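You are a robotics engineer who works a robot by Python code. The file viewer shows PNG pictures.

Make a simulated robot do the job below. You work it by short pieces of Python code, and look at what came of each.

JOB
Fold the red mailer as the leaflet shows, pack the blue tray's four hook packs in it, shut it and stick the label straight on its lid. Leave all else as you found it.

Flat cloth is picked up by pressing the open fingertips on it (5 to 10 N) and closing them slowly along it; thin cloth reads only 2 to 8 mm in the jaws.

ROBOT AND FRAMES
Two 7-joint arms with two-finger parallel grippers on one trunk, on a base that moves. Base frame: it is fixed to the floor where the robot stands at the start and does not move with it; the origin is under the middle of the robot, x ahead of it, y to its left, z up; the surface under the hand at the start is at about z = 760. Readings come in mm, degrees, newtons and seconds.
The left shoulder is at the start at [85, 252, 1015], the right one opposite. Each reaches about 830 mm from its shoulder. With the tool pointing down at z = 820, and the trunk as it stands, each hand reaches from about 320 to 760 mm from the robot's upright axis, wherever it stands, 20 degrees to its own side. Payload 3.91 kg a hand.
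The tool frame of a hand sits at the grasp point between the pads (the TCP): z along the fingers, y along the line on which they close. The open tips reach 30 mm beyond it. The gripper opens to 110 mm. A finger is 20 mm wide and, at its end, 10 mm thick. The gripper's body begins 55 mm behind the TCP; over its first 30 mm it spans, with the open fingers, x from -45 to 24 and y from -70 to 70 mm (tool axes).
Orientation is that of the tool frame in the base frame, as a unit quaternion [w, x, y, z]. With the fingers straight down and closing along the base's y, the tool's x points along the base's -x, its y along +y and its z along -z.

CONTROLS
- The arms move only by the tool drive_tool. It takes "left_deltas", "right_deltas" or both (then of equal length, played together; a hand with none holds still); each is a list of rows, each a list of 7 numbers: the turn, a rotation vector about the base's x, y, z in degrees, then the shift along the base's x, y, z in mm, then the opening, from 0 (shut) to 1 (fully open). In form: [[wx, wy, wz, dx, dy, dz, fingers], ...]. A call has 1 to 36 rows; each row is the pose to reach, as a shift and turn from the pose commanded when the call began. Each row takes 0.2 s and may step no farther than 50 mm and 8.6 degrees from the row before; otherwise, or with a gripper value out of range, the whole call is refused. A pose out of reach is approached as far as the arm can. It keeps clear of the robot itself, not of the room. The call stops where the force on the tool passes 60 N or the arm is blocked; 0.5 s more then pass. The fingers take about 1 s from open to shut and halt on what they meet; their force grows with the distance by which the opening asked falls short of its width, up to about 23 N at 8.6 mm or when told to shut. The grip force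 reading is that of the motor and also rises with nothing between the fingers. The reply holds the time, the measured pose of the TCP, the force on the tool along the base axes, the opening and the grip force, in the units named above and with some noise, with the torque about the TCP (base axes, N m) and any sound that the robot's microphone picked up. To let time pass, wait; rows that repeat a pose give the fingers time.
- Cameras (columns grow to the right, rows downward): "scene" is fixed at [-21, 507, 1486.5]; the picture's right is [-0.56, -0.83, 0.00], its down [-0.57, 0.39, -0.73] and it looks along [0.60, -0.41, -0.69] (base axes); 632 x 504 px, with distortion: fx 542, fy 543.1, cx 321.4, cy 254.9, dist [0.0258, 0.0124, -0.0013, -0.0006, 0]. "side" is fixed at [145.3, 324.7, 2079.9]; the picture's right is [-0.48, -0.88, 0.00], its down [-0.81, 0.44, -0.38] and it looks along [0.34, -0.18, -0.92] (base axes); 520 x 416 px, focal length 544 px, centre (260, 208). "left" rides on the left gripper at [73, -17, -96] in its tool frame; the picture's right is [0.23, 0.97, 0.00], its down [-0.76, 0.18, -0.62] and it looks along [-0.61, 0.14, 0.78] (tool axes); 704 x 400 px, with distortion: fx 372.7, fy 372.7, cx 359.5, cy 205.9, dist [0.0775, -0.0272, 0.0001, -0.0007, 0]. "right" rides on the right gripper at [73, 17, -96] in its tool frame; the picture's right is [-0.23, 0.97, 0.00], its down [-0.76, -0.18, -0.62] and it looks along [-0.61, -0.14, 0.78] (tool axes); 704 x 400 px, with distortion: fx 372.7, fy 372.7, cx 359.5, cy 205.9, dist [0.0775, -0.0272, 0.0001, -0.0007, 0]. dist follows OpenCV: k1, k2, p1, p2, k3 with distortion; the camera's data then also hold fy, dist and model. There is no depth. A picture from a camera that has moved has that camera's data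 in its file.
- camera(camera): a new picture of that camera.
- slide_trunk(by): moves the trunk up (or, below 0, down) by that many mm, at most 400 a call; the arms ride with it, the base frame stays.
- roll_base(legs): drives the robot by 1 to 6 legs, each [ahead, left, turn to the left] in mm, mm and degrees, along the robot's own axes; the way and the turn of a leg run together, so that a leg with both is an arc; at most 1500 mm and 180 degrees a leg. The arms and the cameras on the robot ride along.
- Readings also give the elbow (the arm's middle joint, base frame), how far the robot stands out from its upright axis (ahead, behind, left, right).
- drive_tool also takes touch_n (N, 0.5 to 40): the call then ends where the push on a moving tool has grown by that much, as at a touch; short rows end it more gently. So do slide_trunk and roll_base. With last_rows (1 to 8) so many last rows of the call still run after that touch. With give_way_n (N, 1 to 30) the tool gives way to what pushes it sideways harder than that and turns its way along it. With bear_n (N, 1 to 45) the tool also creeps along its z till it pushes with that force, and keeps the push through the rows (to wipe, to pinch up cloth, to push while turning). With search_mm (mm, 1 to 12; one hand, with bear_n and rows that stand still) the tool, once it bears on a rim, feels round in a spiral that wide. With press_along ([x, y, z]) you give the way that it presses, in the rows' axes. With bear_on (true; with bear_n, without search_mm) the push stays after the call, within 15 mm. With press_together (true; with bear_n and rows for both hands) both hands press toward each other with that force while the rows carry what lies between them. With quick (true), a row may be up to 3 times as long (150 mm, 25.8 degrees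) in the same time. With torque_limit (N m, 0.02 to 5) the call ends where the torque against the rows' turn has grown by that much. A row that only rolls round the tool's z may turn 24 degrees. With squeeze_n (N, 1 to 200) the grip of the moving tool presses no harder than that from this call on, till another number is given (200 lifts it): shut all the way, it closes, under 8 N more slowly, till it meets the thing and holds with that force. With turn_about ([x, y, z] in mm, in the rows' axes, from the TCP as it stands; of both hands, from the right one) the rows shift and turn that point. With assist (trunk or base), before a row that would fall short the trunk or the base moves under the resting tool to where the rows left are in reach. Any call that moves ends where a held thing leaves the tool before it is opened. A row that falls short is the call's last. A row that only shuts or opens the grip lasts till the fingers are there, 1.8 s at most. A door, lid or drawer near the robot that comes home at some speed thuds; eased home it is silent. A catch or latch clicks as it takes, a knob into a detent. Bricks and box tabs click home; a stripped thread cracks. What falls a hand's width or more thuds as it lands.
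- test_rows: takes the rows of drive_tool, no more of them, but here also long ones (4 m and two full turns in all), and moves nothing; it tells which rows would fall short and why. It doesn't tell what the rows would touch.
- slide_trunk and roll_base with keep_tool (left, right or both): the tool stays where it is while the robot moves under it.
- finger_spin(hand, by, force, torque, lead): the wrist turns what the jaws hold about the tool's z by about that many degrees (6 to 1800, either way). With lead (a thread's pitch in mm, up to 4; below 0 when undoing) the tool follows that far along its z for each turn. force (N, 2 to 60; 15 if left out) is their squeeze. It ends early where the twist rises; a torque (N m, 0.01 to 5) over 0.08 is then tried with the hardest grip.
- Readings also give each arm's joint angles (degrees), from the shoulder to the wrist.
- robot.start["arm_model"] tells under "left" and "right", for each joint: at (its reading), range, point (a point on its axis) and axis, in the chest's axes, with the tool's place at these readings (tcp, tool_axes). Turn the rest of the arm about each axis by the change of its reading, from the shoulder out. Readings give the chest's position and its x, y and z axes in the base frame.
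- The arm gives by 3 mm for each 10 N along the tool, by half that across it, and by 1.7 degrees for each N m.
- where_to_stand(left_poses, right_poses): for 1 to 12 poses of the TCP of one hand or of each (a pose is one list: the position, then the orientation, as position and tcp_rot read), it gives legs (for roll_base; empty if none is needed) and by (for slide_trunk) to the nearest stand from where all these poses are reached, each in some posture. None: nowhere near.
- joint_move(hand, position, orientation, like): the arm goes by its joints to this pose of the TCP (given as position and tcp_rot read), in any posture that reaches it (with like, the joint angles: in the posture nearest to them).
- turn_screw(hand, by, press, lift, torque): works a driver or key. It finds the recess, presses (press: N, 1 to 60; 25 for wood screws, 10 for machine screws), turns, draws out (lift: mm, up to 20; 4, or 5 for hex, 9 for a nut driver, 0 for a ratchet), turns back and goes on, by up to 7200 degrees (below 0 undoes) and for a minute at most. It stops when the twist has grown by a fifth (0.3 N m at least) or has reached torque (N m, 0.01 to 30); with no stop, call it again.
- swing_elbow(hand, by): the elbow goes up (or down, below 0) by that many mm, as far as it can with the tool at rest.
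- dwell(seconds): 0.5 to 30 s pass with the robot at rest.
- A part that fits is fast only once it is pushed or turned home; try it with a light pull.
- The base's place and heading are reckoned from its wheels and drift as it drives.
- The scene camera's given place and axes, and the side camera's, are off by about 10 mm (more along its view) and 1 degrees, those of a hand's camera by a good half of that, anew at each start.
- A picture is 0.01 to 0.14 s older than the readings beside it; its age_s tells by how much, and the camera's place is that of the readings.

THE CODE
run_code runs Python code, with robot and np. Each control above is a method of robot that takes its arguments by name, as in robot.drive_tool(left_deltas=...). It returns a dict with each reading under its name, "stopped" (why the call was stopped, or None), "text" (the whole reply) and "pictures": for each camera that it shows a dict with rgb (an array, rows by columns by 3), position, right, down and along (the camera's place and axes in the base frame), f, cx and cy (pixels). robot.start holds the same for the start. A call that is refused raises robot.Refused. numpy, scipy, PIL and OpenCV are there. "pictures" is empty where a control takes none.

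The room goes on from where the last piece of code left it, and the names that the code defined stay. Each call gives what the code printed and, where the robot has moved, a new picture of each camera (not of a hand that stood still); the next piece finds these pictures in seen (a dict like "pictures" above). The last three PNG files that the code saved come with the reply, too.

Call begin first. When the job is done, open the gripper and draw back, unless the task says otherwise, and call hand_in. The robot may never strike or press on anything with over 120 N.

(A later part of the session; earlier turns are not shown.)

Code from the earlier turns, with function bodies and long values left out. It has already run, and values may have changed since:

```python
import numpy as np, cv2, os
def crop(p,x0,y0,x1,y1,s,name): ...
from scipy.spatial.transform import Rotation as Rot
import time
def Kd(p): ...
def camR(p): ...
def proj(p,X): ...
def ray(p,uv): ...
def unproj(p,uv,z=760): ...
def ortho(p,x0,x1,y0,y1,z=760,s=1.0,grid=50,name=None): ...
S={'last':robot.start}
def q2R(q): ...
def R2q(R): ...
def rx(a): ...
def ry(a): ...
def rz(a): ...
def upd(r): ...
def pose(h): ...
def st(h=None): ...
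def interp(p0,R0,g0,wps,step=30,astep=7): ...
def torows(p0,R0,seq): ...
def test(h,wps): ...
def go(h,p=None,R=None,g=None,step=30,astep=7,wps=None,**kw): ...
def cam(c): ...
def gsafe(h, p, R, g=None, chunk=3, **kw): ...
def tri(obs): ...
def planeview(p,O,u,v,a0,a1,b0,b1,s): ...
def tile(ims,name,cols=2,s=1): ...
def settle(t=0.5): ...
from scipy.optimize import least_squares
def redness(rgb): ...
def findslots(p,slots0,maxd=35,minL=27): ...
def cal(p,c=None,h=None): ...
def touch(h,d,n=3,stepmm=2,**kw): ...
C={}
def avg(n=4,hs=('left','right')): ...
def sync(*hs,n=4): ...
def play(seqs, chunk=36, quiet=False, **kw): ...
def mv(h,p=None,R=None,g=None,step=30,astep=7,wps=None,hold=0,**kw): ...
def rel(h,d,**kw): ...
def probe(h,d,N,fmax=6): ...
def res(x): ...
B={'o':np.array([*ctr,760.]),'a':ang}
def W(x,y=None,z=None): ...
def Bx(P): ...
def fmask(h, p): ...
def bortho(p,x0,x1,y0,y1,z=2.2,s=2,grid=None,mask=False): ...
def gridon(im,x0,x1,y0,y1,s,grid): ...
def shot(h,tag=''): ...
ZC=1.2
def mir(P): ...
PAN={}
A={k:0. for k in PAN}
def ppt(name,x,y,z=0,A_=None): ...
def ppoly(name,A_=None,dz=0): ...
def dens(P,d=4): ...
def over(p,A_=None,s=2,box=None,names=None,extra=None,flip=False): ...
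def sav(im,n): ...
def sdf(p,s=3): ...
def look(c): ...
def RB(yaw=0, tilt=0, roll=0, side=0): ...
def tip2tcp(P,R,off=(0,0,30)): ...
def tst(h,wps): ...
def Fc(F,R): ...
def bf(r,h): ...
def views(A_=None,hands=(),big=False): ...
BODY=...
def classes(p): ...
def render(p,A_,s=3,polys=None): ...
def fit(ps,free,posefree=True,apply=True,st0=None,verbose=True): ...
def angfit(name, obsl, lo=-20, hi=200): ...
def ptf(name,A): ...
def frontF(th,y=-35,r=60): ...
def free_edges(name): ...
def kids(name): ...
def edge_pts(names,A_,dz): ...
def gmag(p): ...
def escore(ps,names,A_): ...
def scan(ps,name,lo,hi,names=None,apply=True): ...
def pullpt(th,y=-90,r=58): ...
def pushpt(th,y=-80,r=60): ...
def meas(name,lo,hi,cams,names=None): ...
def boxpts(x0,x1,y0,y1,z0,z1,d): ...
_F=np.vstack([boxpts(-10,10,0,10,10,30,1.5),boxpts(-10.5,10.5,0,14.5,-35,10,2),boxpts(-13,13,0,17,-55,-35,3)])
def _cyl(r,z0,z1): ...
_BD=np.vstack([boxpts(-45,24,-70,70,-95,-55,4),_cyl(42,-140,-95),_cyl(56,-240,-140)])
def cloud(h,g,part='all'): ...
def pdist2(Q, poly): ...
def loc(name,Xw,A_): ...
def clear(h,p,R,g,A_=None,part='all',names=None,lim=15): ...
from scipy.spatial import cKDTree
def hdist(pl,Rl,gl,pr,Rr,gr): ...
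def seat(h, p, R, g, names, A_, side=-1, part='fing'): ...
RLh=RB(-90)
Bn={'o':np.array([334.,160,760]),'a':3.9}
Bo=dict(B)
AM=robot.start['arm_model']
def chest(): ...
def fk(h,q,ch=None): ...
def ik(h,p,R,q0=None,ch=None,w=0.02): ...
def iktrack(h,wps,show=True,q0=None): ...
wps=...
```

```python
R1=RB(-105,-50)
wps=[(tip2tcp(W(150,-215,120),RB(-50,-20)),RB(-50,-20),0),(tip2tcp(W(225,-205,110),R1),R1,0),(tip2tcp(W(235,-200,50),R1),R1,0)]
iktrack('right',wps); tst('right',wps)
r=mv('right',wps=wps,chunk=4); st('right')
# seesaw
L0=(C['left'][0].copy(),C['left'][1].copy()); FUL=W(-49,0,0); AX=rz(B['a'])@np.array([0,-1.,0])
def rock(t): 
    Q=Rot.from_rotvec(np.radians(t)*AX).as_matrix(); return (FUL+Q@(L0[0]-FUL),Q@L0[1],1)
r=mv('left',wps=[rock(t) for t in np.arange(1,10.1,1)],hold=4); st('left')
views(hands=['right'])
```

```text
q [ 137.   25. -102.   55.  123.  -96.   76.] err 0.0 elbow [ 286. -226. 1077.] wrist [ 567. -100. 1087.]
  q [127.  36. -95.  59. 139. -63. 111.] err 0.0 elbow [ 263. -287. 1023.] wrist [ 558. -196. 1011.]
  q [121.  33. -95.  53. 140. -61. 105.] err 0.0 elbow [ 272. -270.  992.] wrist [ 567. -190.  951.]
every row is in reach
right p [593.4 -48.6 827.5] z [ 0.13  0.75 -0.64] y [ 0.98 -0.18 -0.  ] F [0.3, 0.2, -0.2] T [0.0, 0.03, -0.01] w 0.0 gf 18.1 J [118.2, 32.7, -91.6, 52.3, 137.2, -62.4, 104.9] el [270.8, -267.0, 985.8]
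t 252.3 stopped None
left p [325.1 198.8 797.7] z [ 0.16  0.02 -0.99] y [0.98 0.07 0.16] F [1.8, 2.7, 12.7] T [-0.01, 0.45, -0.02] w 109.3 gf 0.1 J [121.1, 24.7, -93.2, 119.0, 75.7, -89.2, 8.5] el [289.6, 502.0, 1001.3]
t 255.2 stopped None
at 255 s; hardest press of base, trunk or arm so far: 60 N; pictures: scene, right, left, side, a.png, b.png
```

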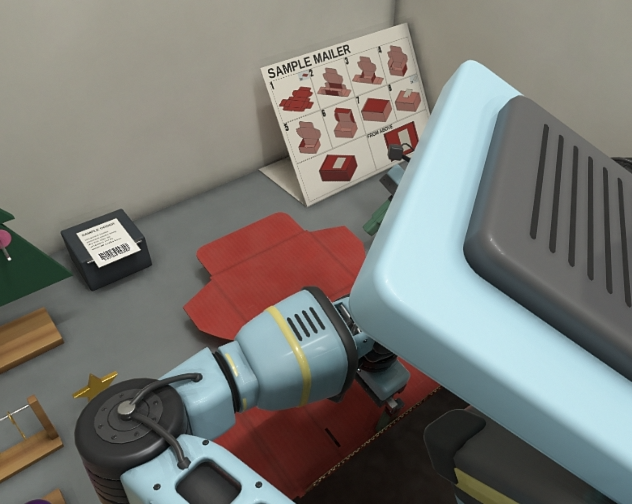

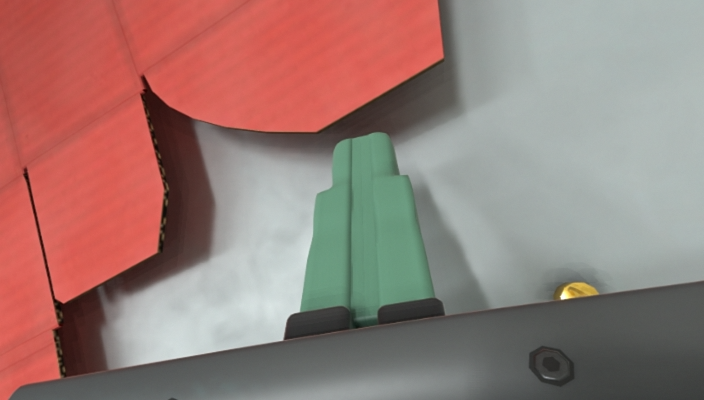

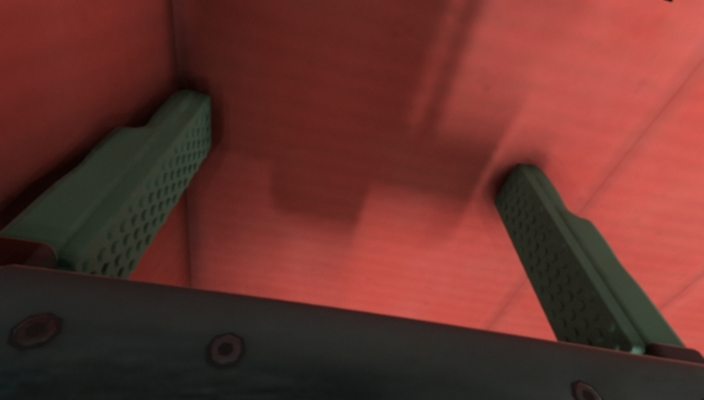

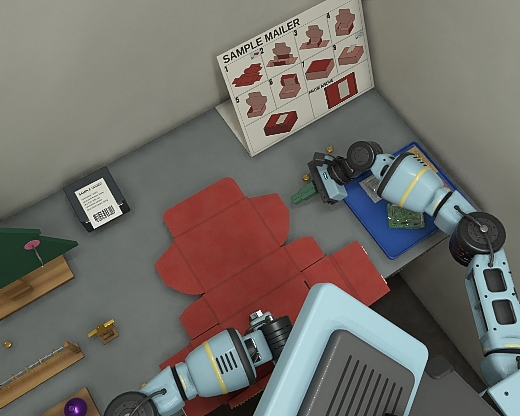

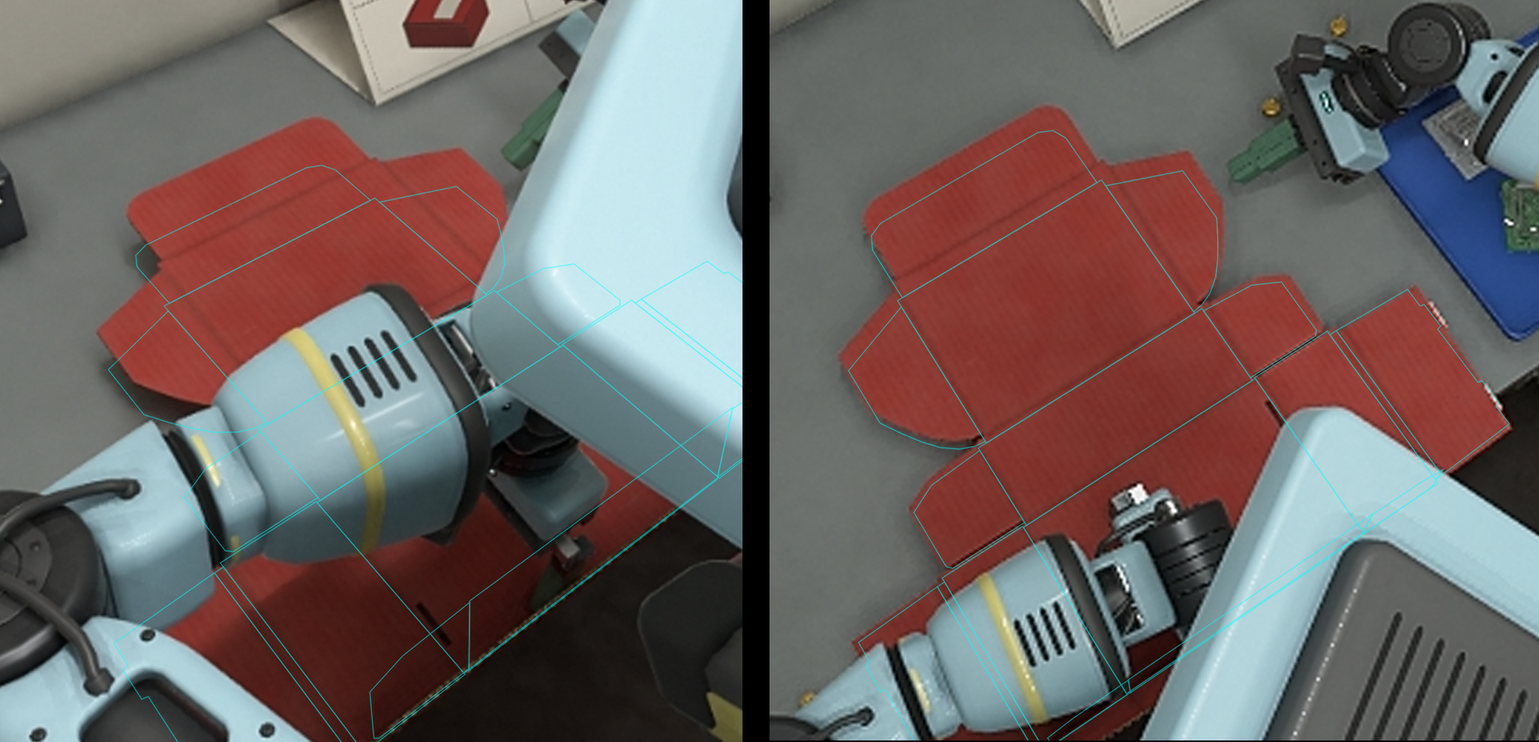

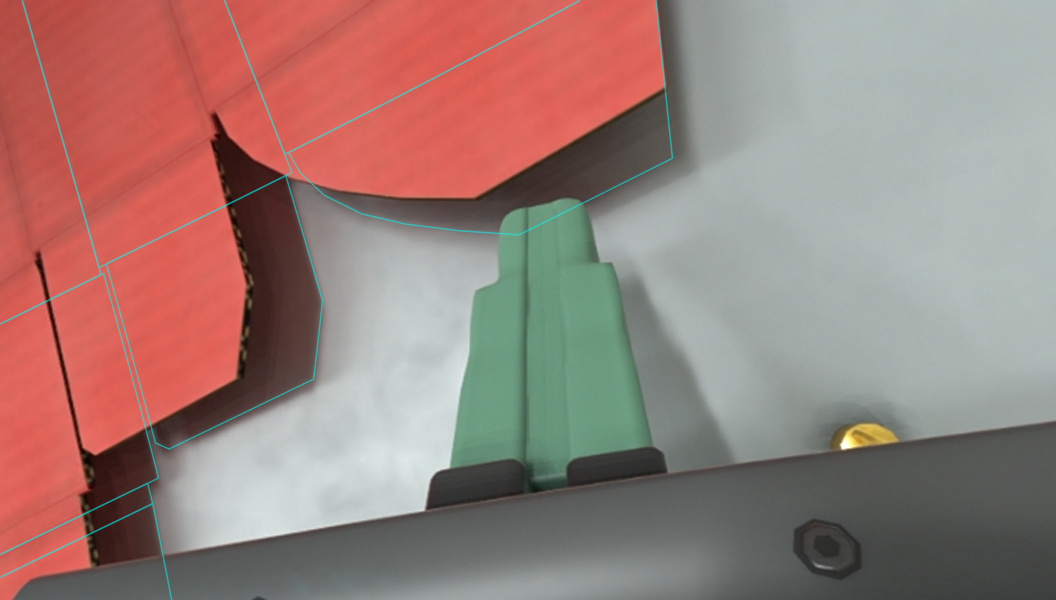

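```python
sync('right')
r=mv('right',wps=[(tip2tcp(W(235,-196,30),R1),R1,0),(tip2tcp(W(240,-180,15),R1),R1,0),(tip2tcp(W(243,-160,15),R1),R1,0)],step=6,hold=3); st('right')
r=mv('left',wps=[rock(t) for t in np.arange(9,-.1,-1)],hold=2)
r=rel('left',[0,0,-2],hold=3); st()
def backpose(th):
    A_={**A,'back':th}
    el=np.interp(th,[15,45],[40,20]); yaw=np.interp(th,[15,70],[-105,-92]); y=np.interp(th,[15,30,50,70],[-160,-152,-135,-122])
    R=RB(yaw,-(90-el)); p=tip2tcp(W(ppt('lid',243,y,-15,A_)),R)
    return seat('right',p,R,0,['lid','wingR'],A_),R,0
for th in (15,25,45,70,93):
    p,R,g=backpose(th); print(th,Bx(p+30*R[:,2]),clear('right',p,R,0,{**A,'back':th},'body'),clear('left',*pose('left'),1,{**A,'back':th},names=['back','lid','wingL','tuck','beL']))
for th in (20,28,38):
    r=mv('right',*backpose(th),step=6,hold=4); print(th,bf(r,'right'),bf(r,'left'))
A['back']=38
views(hands=['right'])
```

```text
right p [599.3 -10.3 796. ] z [ 0.15  0.75 -0.64] y [ 0.98 -0.19  0.01] F [1.8, -3.8, 0.5] T [0.03, 0.02, 0.02] w 0.0 gf 18.0 J [116.9, 28.1, -94.1, 50.5, 138.3, -57.6, 104.5] el [282.4, -242.6, 978.5]
t 260.3 stopped None
left p [331.2 199.2 792.8] z [-0.  0. -1.] y [1.   0.07 0.  ] F [-4.0, 2.4, 17.1] T [0.02, 0.09, 0.05] w 109.5 gf 0.0 J [119.6, 24.7, -90.7, 112.2, 84.7, -89.3, 1.1] el [287.7, 506.0, 991.1]
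right p [597.2  -8.3 796.5] z [ 0.14  0.75 -0.64] y [ 0.98 -0.19  0.  ] F [-0.6, 0.2, -1.5] T [-0.01, 0.03, -0.01] w 0.0 gf 17.7 J [116.8, 27.9, -94.1, 50.5, 138.3, -57.5, 104.5] el [278.5, -242.0, 975.1]
t 263.7 stopped None
15 [ 246.87 -160.      9.42] {} {'table': 2.8}
25 [ 243.24 -154.67   38.01] {} {'table': 2.8}
45 [ 219.32 -139.25   93.6 ] {} {'table': 2.8}
70 [ 162.32 -122.    145.9 ] {} {'table': 2.8}
93 [  89.74 -122.    166.13] {} {'table': 2.8}
20 [-0.3 -1.1 -1.2] [-2.8  3.1 15.8]
28 [-1.8 -0.9 -2.1] [-0.1  2.7 16.1]
38 [ 0.  -0.8 -1.7] [-0.5  3.6 16.1]
at 269 s; hardest press of base, trunk or arm so far: 60 N; pictures: scene, right, left, side, a.png, b.png
```

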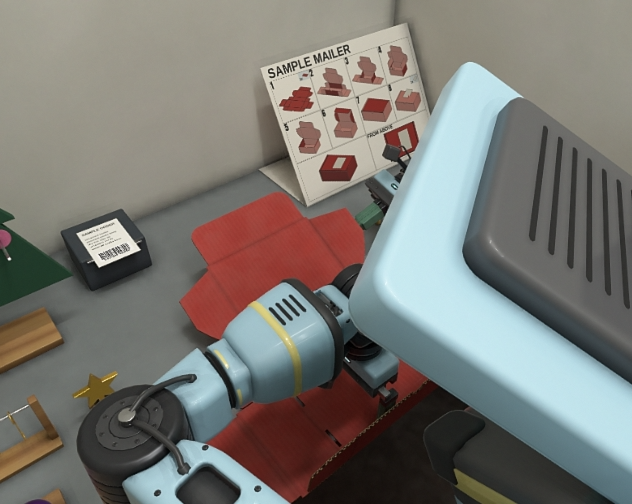

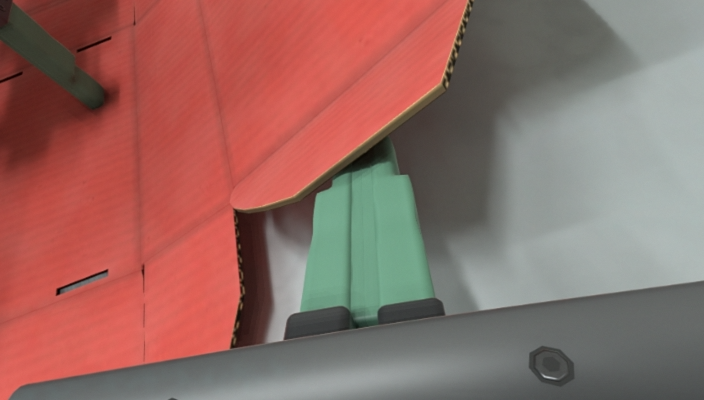

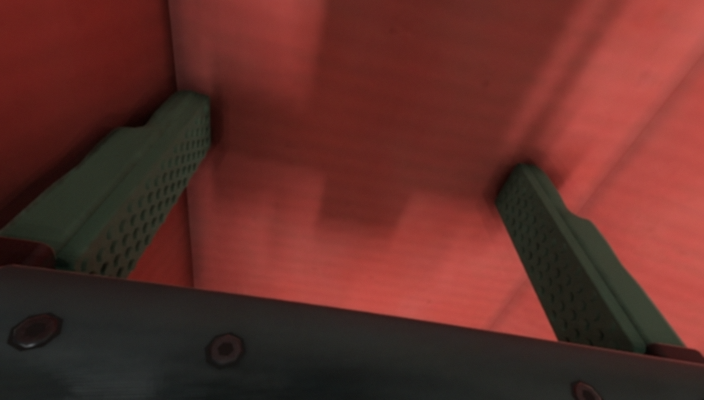

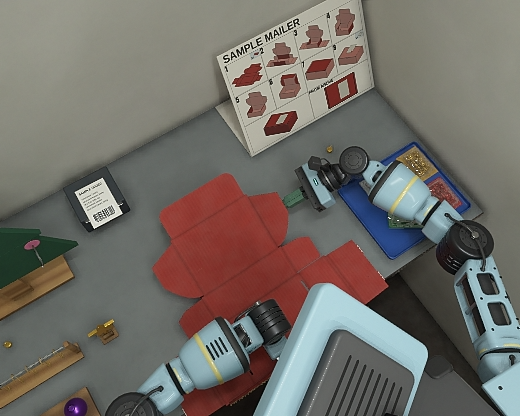

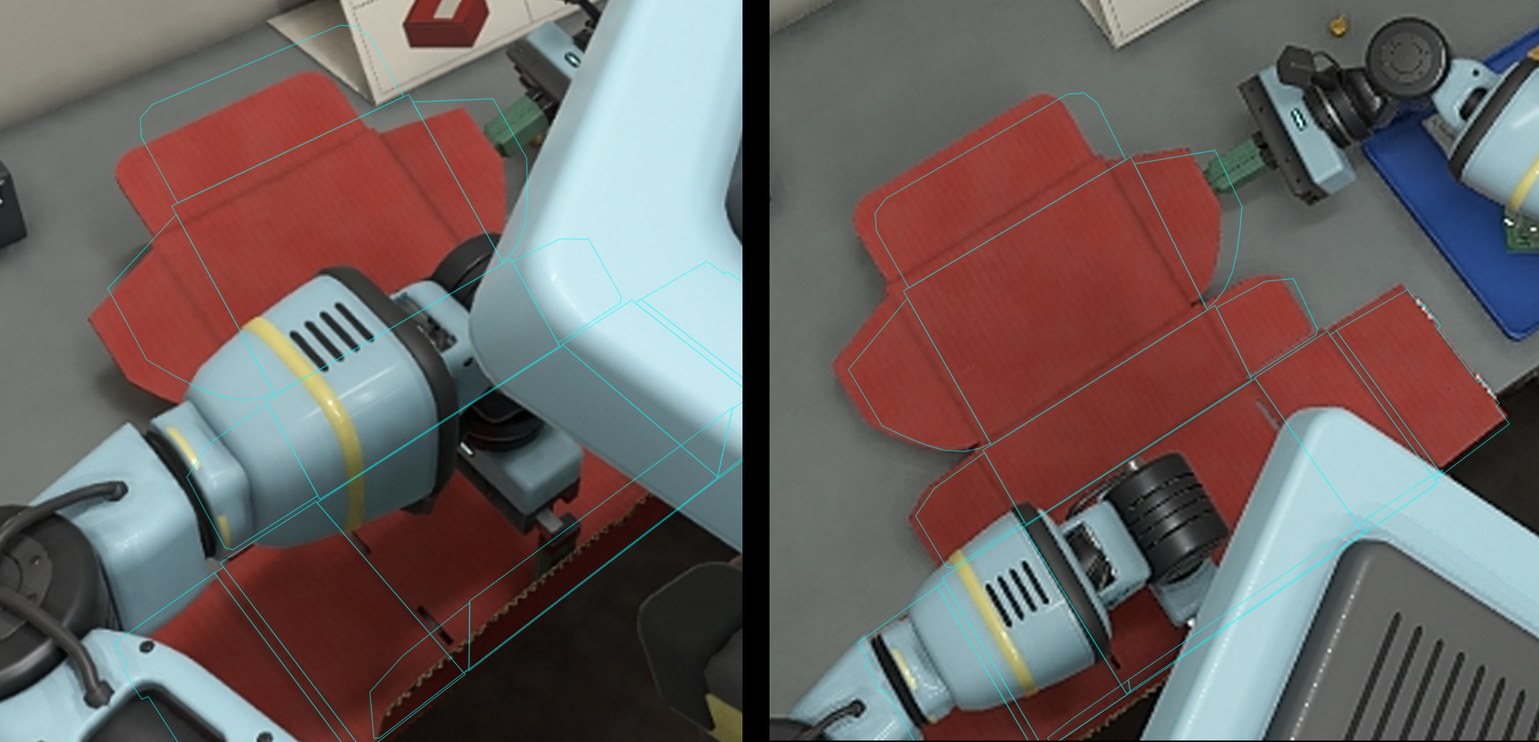

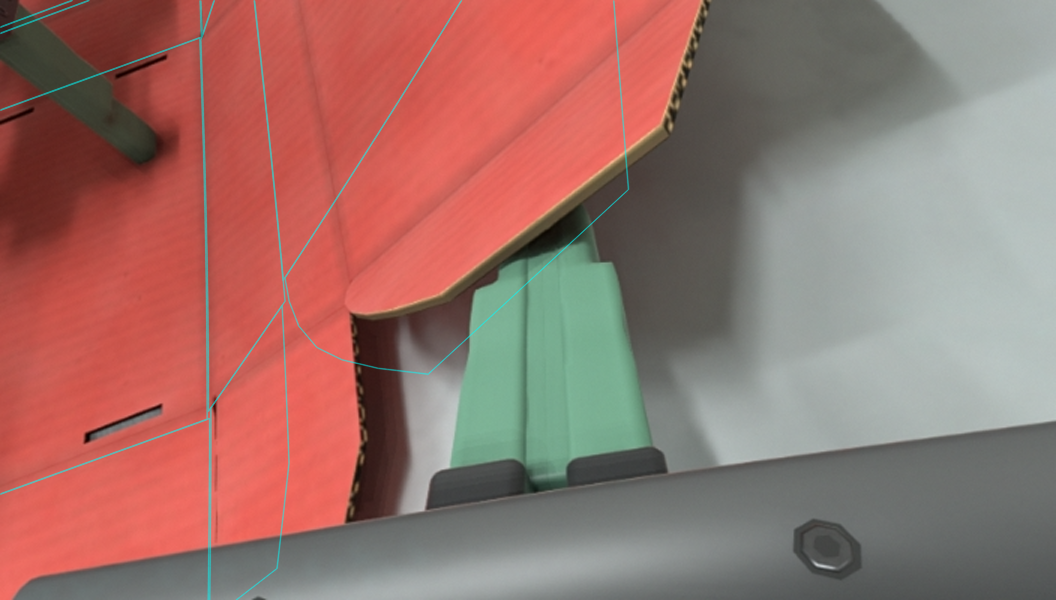

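```python
def classes(p):
    rgb=p['rgb'].astype(float); rd=redness(p['rgb']); mx=rgb.max(2); mn=rgb.min(2); r_,g_,b_=rgb[...,0],rgb[...,1],rgb[...,2]
    core=(rd>0.27)&((g_-b_)<0.16*r_+4)&(r_>45)
    grey=((mx-mn)<0.13*mx+3)&(mx>70)&((b_-r_)<0.09*mx+2)
    k=np.ones((3,3),np.uint8); band=(cv2.dilate(core.astype(np.uint8),k)>0)&(cv2.dilate(grey.astype(np.uint8),np.ones((5,5),np.uint8))>0)
    red=np.where(band,np.clip((rd+0.0)/0.42,0,1),core*1.0)
    valid=(grey|core|band).astype(np.uint8)
    if p['hand'] in BODY: cv2.fillPoly(valid,[np.array(BODY[p['hand']])],0)
    return red.astype(np.float32),valid.astype(np.float32)
def fit(ps,free,posefree=True,apply=True,st0=None,verbose=True,we=1.0):
    cl=[classes(p) for p in ps]; B0=dict(B); A0=dict(A); n=len(free)+3*posefree
    def setx(x):
        A_=dict(A0); k=0
        if posefree: B['o']=B0['o']+[x[0],x[1],0]; B['a']=float(B0['a']+x[2]*.3); k=3
        for nm,v in zip(free,x[k:]): A_[nm]=float(A0[nm]+v)
        return A_
    def cost(x):
        A_=setx(x); polys=[W(ppoly(k,A_)) for k in PAN]; c=0
        for p,(red,val) in zip(ps,cl):
            c+=float((np.abs(render(p,A_,2,polys)-red)*val).sum())*(0.15 if p['hand'] in BODY else 1)
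        if we: c-=we*8000*escore(ps,list(PAN)[1:],A_)
        return c
    dirs=list(np.eye(n)); off=3*posefree
    for i,a in enumerate(free):
        if PAN[a][0] in free:
            for w in(1,1.6): d=np.zeros(n); d[off+i]=-w; d[off+free.index(PAN[a][0])]=1; dirs.append(d)
    x=np.zeros(n); f=cost(x); f0=f
    for stp in (st0 or (8,4,2,1,.5)):
        for it in range(5):
            imp=False
            for d in dirs:
                for sg in(1,-1):
                    ok=False
                    while True:
                        y=x+sg*stp*d; g=cost(y)
                        if g<f-.5: x,f,imp,ok=y,g,True,True
                        else: break
                    if ok: break
            if not imp: break
    A_=setx(x)
    if verbose: print('fit',round(f0),'->',round(f),'o',B['o'].round(1),'a',round(B['a'],2),{k:round(A_[k],1) for k in free})
    if apply: A.update(A_)
    else: B.update(B0)
    return A_
A.update(back=20,lid=10,wingR=25); B['a']+=2
t0=time.time(); fit([shot('scene'),shot('side'),shot('right')],['back','lid','wingR','tuck','front']); print(time.time()-t0)
views(hands=['right'])
```

```text
fit 7548 -> 6492 o [350.  157.5 760. ] a 6.5 {'back': 17.0, 'lid': 11.7, 'wingR': 31.5, 'tuck': -5.2, 'front': 82.0}
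11.623940467834473
at 269 s; hardest press of base, trunk or arm so far: 60 N; pictures: a.png, b.png
```

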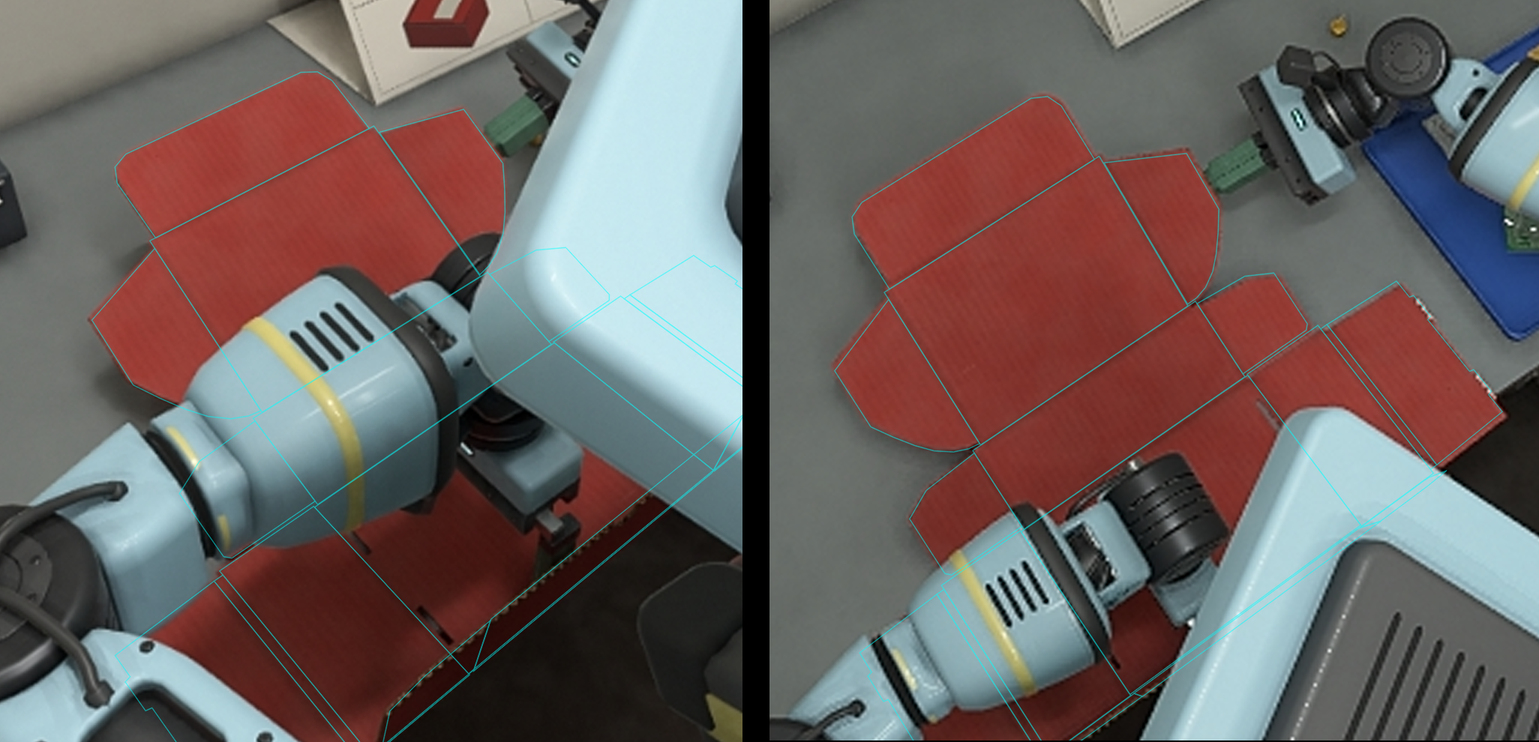

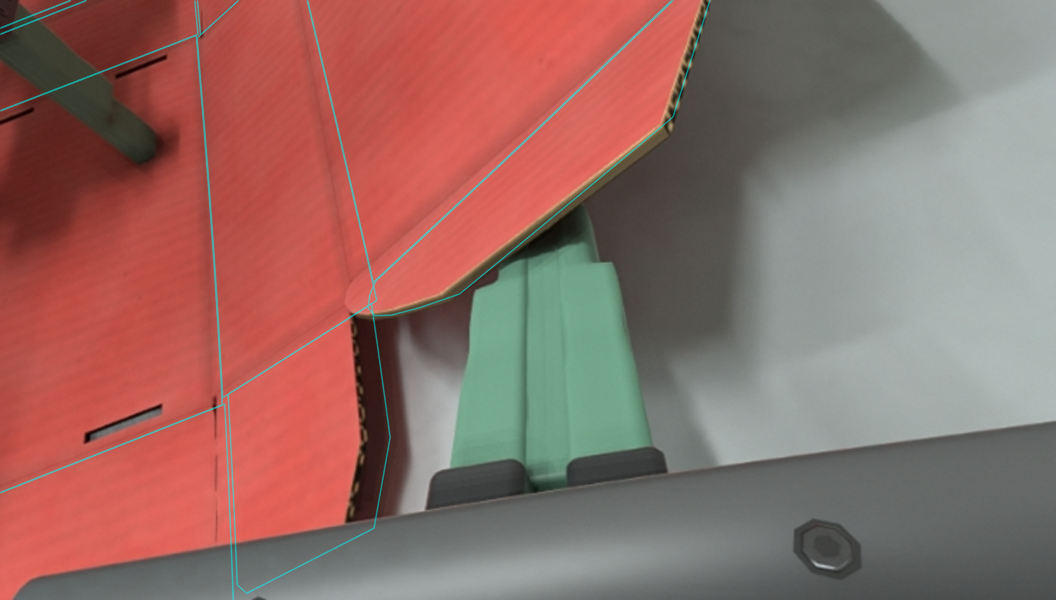

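```python
B['a']=6.0; A.update(back=20,lid=8,tuck=-3)
def backpose(th,x,y,el,yaw,wing=3,lid=8):
    A_={**A,'back':th,'wingR':wing,'lid':lid}
    R=RB(yaw,-(90-el)); p=tip2tcp(W(ppt('lid',x,y,-15,A_)),R)
    return seat('right',p,R,0,['lid'] if y>-104 else ['wingR'],A_),R,0
print('now',Bx(C['right'][0]+30*C['right'][1][:,2]))
wps=[backpose(20,243,-148,20,-104,28),backpose(21,243,-135,14,-104,20),backpose(22,243,-120,10,-104,10),backpose(23,243,-107,9,-104,3),backpose(25,243,-95,9,-104,0)]
for p,R,g in wps: print(Bx(p+30*R[:,2]),round((cloud('right',0)@R.T+p)[:,2].min()-760))
iktrack('right',wps)
r=mv('right',wps=wps,step=5,astep=3,hold=3); print(bf(r,'right'),bf(r,'left'))
for th,x,yaw in ((35,240,-102),(50,225,-98)):
    r=mv('right',*backpose(th,x,-95,9,yaw,0),step=6,hold=4); print(th,bf(r,'right'),bf(r,'left'))
A.update(back=50,lid=8,wingR=3)
fit([shot('scene'),shot('side'),shot('right')],['back','lid','wingR','tuck'])
views(hands=['right']); st('right')
```

```text
now [ 224.23 -151.96   74.91]
[ 229.55 -140.69   66.7 ] 53
[ 232.42 -133.     62.06] 39
[ 237.48 -121.19   54.11] 25
[ 244.03 -108.12   44.4 ] 13
[233.04 -95.    64.61] 33
  q [107.  29. -75.  52. 143. -61.  96.] err 0.0 elbow [ 269. -248.  935.] wrist [ 564. -163.  902.]
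  q [103.  27. -71.  48. 147. -62.  91.] err 0.0 elbow [ 269. -237.  917.] wrist [ 565. -162.  875.]
  q [101.  23. -68.  43. 149. -64.  86.] err 0.0 elbow [ 272. -218.  905.] wrist [ 569. -153.  852.]
  q [101.  19. -68.  37. 150. -65.  84.] err 0.0 elbow [ 277. -196.  901.] wrist [ 574. -140.  839.]
  q [101.  23. -69.  49. 149. -59.  88.] err 0.0 elbow [ 270. -220.  903.] wrist [ 561. -128.  859.]
[ 2.  -2.4  0.1] [ 1.2  3.2 16.4]
35 [ 0.2 -0.8 -0.8] [ 2.4  1.9 16. ]
50 [ 0.6 -0.7  0.5] [ 2.2  1.7 15.6]
fit 27448 -> 7723 o [351.  157.5 760. ] a 6.6 {'back': 0.0, 'lid': 0.4, 'wingR': -16.0, 'tuck': -0.7}
right p [541.   52.3 875.6] z [ 0.03  0.99 -0.16] y [ 1.   -0.03 -0.  ] F [0.7, -0.6, 0.5] T [-0.01, 0.0, 0.03] w 0.0 gf 18.3 J [96.5, 29.7, -57.3, 65.7, 137.4, -61.6, 100.9] el [250.0, -257.8, 891.9]
t 277.7 stopped None
at 278 s; hardest press of base, trunk or arm so far: 60 N; pictures: scene, right, side, a.png, b.png
```

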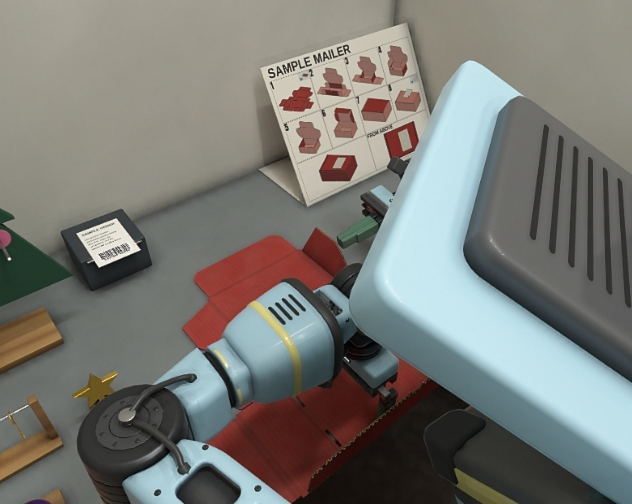

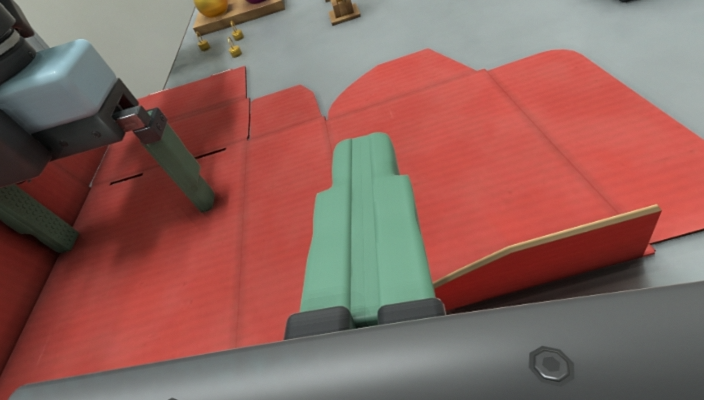

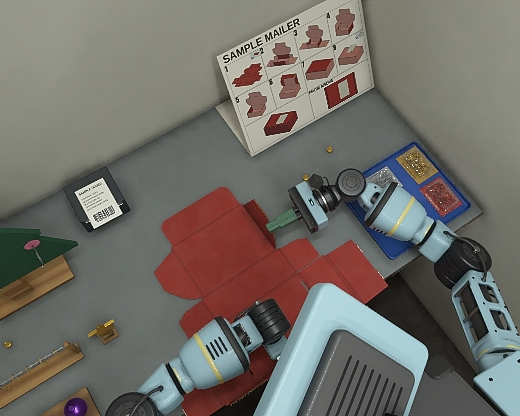

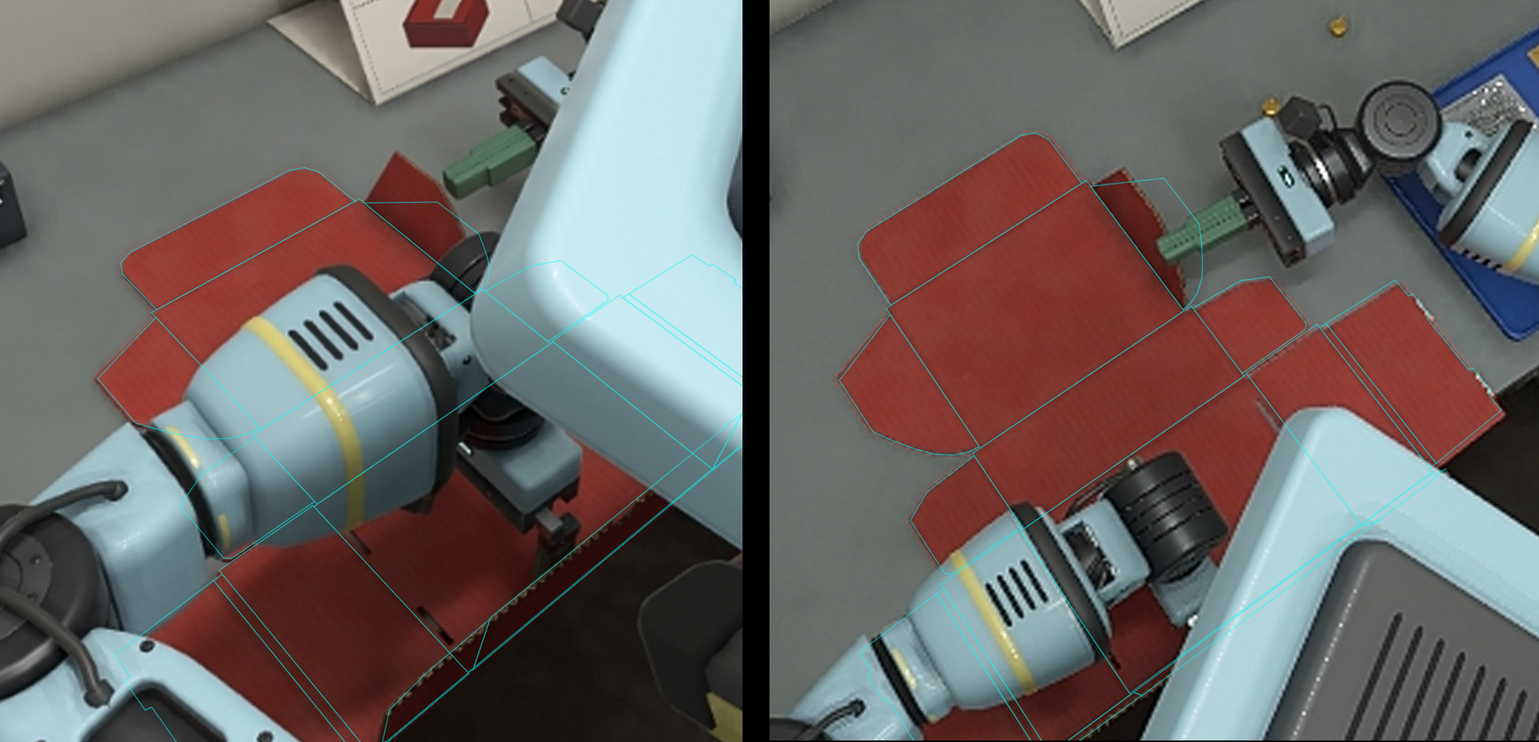

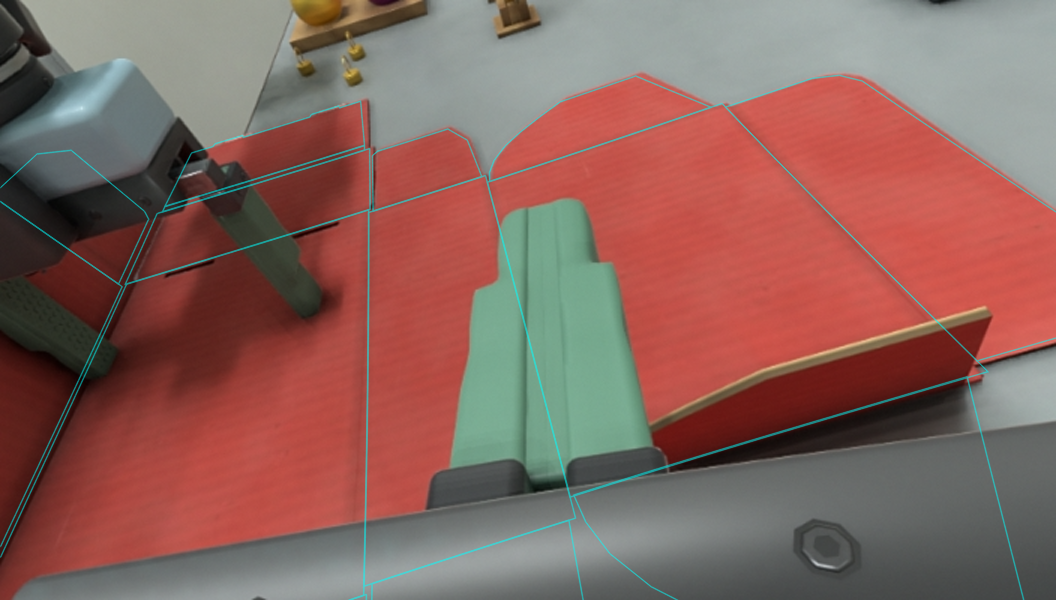

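```python
A.update(back=0,lid=0,tuck=0,wingR=60); meas('wingR',40,100,['scene','side','right'])
R1=RB(-104,-75)
r=mv('right',wps=[(tip2tcp(W(205,-165,125),R1),R1,0),(tip2tcp(W(232,-170,105),R1),R1,0)],step=15,hold=2)
r=rel('left',[0,0,2],hold=2)
L0=(C['left'][0].copy(),C['left'][1].copy()); FUL=np.array([299,160,760.]); AX=rz(3.95)@np.array([0,-1.,0])
r=mv('left',wps=[rock(t) for t in np.arange(1,15.1,1)],hold=4); st('left')
def tiltB(t):
    global TILT
    TILT=t
TILT=0
def W(x,y=None,z=None):
    v=np.array(x if y is None else [x,y,z],float); X=B['o']+v@rz(B['a']).T
    if TILT: X=FUL+(X-FUL)@Rot.from_rotvec(np.radians(TILT)*AX).as_matrix().T
    return X
TILT=14; A.update(back=-4,lid=0,tuck=0)
fit([shot('scene'),shot('side'),shot('right')],['back','lid','tuck','wingR'],posefree=False,st0=(2,1))
print('lid edge height',W(ppt('lid',232,-108))-[0,0,760]); views(hands=['right']); TILT=0
```

```text
wingR = 77.5 score 0.340 next 0.232 at 84
left p [322.3 198.  800. ] z [ 0.25  0.02 -0.97] y [0.97 0.06 0.25] F [1.9, 0.1, 10.0] T [-0.06, 0.36, 0.02] w 109.5 gf 0.0 J [122.6, 24.4, -94.6, 122.5, 71.4, -89.6, 12.4] el [288.5, 501.7, 1004.9]
t 284.4 stopped None
fit 9463 -> 7449 o [351.  157.5 760. ] a 6.6 {'back': -5.0, 'lid': 6.8, 'tuck': -2.0, 'wingR': 75.5}
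lid edge height [585.86  76.31  66.42]
at 284 s; hardest press of base, trunk or arm so far: 60 N; pictures: scene, right, left, side, a.png, b.png
```

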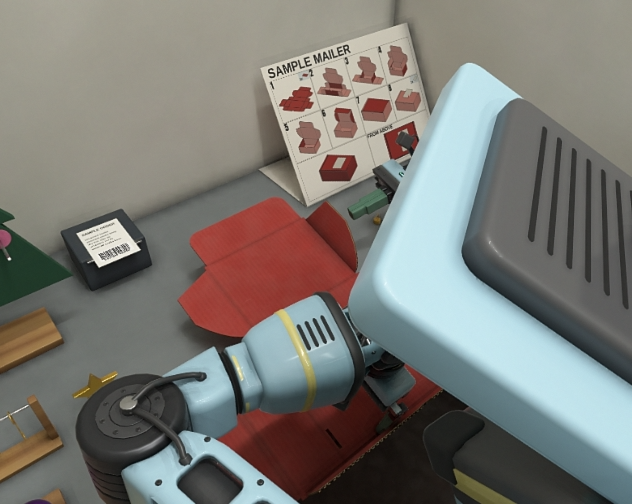

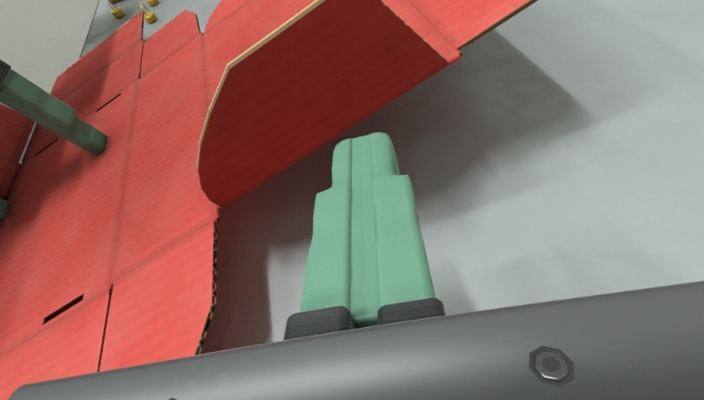

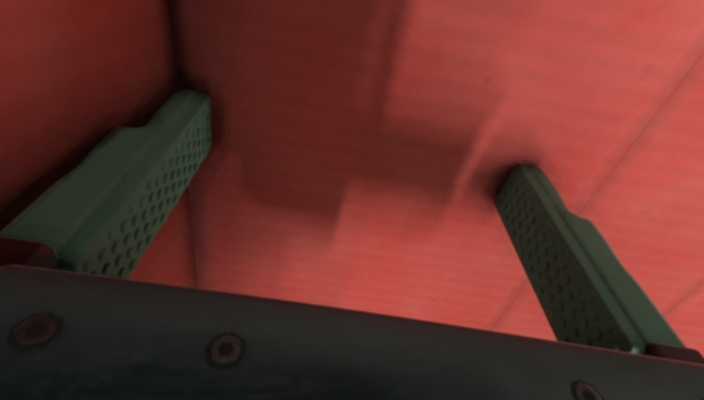

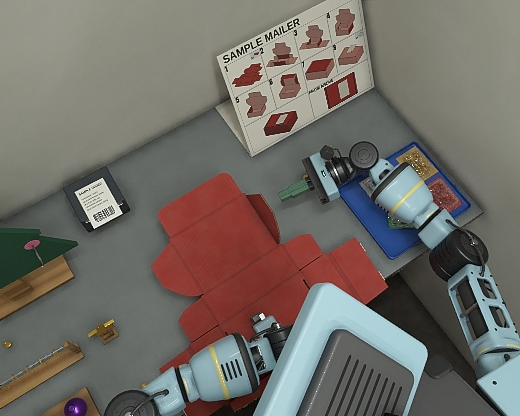

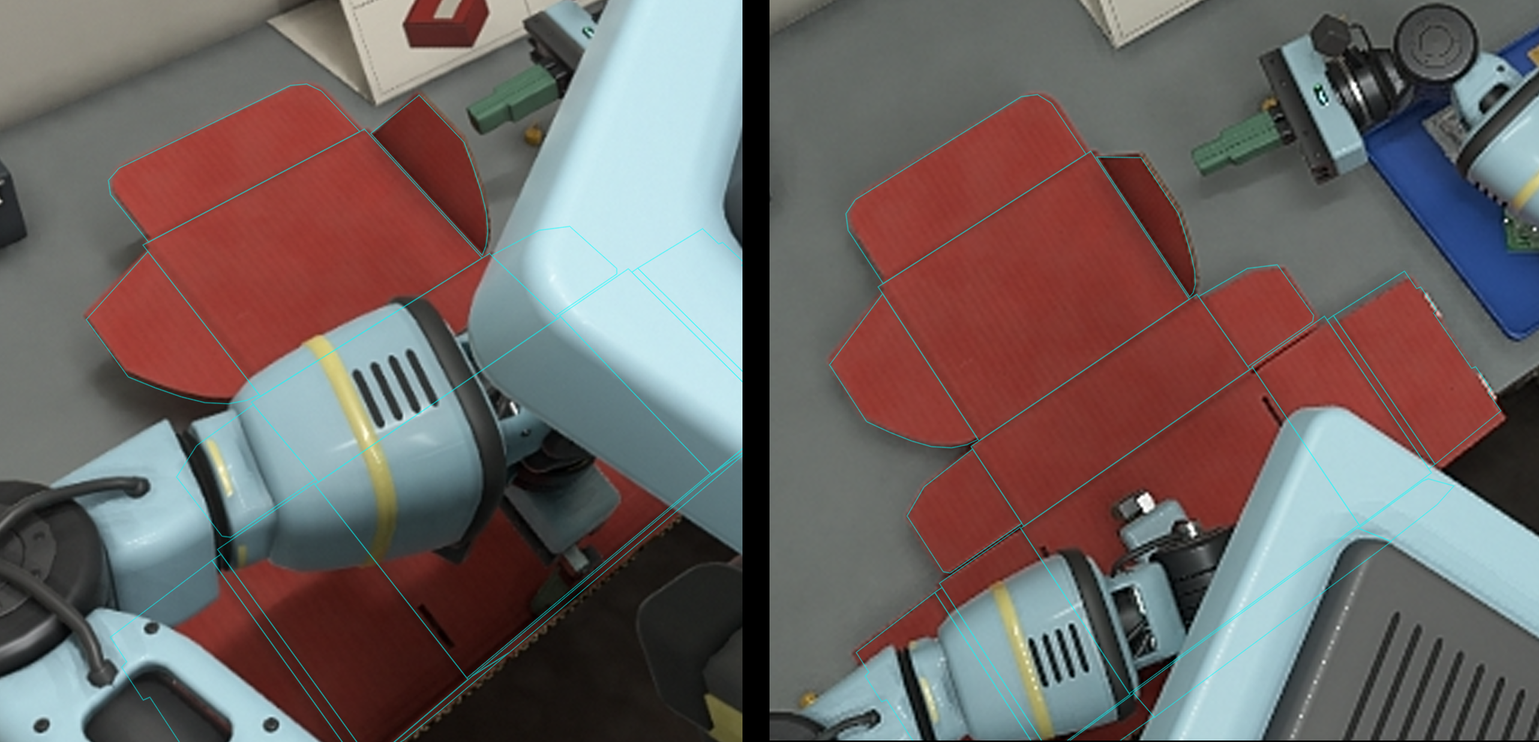

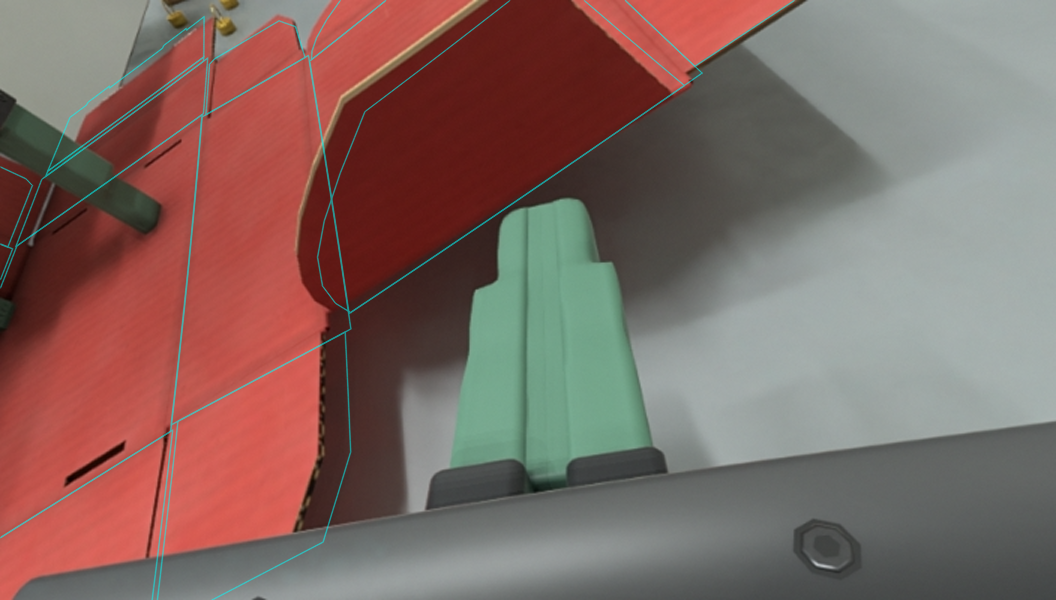

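```python
r=mv('right',wps=[(tip2tcp(W(232,-140,72),R1),R1,0),(tip2tcp(W(232,-126,42),R1),R1,0),(tip2tcp(W(235,-80,40),R1),R1,0)],step=8,hold=3); print(bf(r,'right'))
r=mv('left',wps=[rock(t) for t in np.arange(14,-.1,-1)],hold=2)
r=rel('left',[0,0,-3],hold=3); st()
A.update(back=18,lid=8,tuck=-2,wingR=77)
def backpose(th,x,y,el,yaw,lid=10):
    A_={**A,'back':th,'lid':lid}
    R=RB(yaw,-(90-el)); p=tip2tcp(W(ppt('lid',x,y,-15,A_)),R)
    return seat('right',p,R,0,['lid'],A_),R,0
for th,x,yaw in ((25,233,-103),(35,228,-101),(50,220,-98)):
    r=mv('right',*backpose(th,x,-80,15,yaw),step=6,hold=4); print(th,bf(r,'right'),bf(r,'left'))
A.update(back=48,lid=12)
fit([shot('scene'),shot('side'),shot('right')],['back','lid','tuck'],st0=(4,2,1))
views(hands=['right']); st('right')
```

```text
[ 0.4 -0.1  0.2]
left p [331.9 198.4 792.8] z [ 0. -0. -1.] y [1.   0.07 0.  ] F [0.0, -0.5, 20.8] T [-0.03, 0.14, 0.01] w 109.4 gf 0.0 J [119.7, 24.8, -91.1, 112.1, 84.6, -88.7, 1.1] el [287.6, 500.3, 991.7]
right p [588.5  74.3 808.6] z [ 0.13  0.96 -0.26] y [ 0.99 -0.13  0.01] F [0.4, -0.5, -2.2] T [0.03, -0.04, -0.02] w 0.0 gf 17.6 J [97.6, 19.3, -58.8, 47.3, 131.5, -60.8, 95.2] el [271.3, -199.9, 890.3]
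t 292.9 stopped None
25 [ 1.5  0.3 -1.5] [ 0.5  0.  19.9]
35 [ 1.4  0.5 -3.7] [ 0.2  0.1 19.8]
50 [ 0.3 -0.1 -2.4] [-0.2 -0.3 20.6]
fit 7740 -> 7027 o [347.  160.5 760. ] a 5.7 {'back': 50.0, 'lid': 9.4, 'tuck': -7.0}
right p [540.9  70.1 870.5] z [ 0.04  0.96 -0.26] y [ 1.   -0.04  0.01] F [0.3, -0.1, -2.4] T [0.01, -0.01, 0.02] w 0.0 gf 17.6 J [99.8, 28.8, -60.7, 66.8, 132.2, -60.0, 105.8] el [258.2, -251.5, 903.6]
t 298.8 stopped None
at 299 s; hardest press of base, trunk or arm so far: 60 N; pictures: scene, right, left, side, a.png, b.png
```

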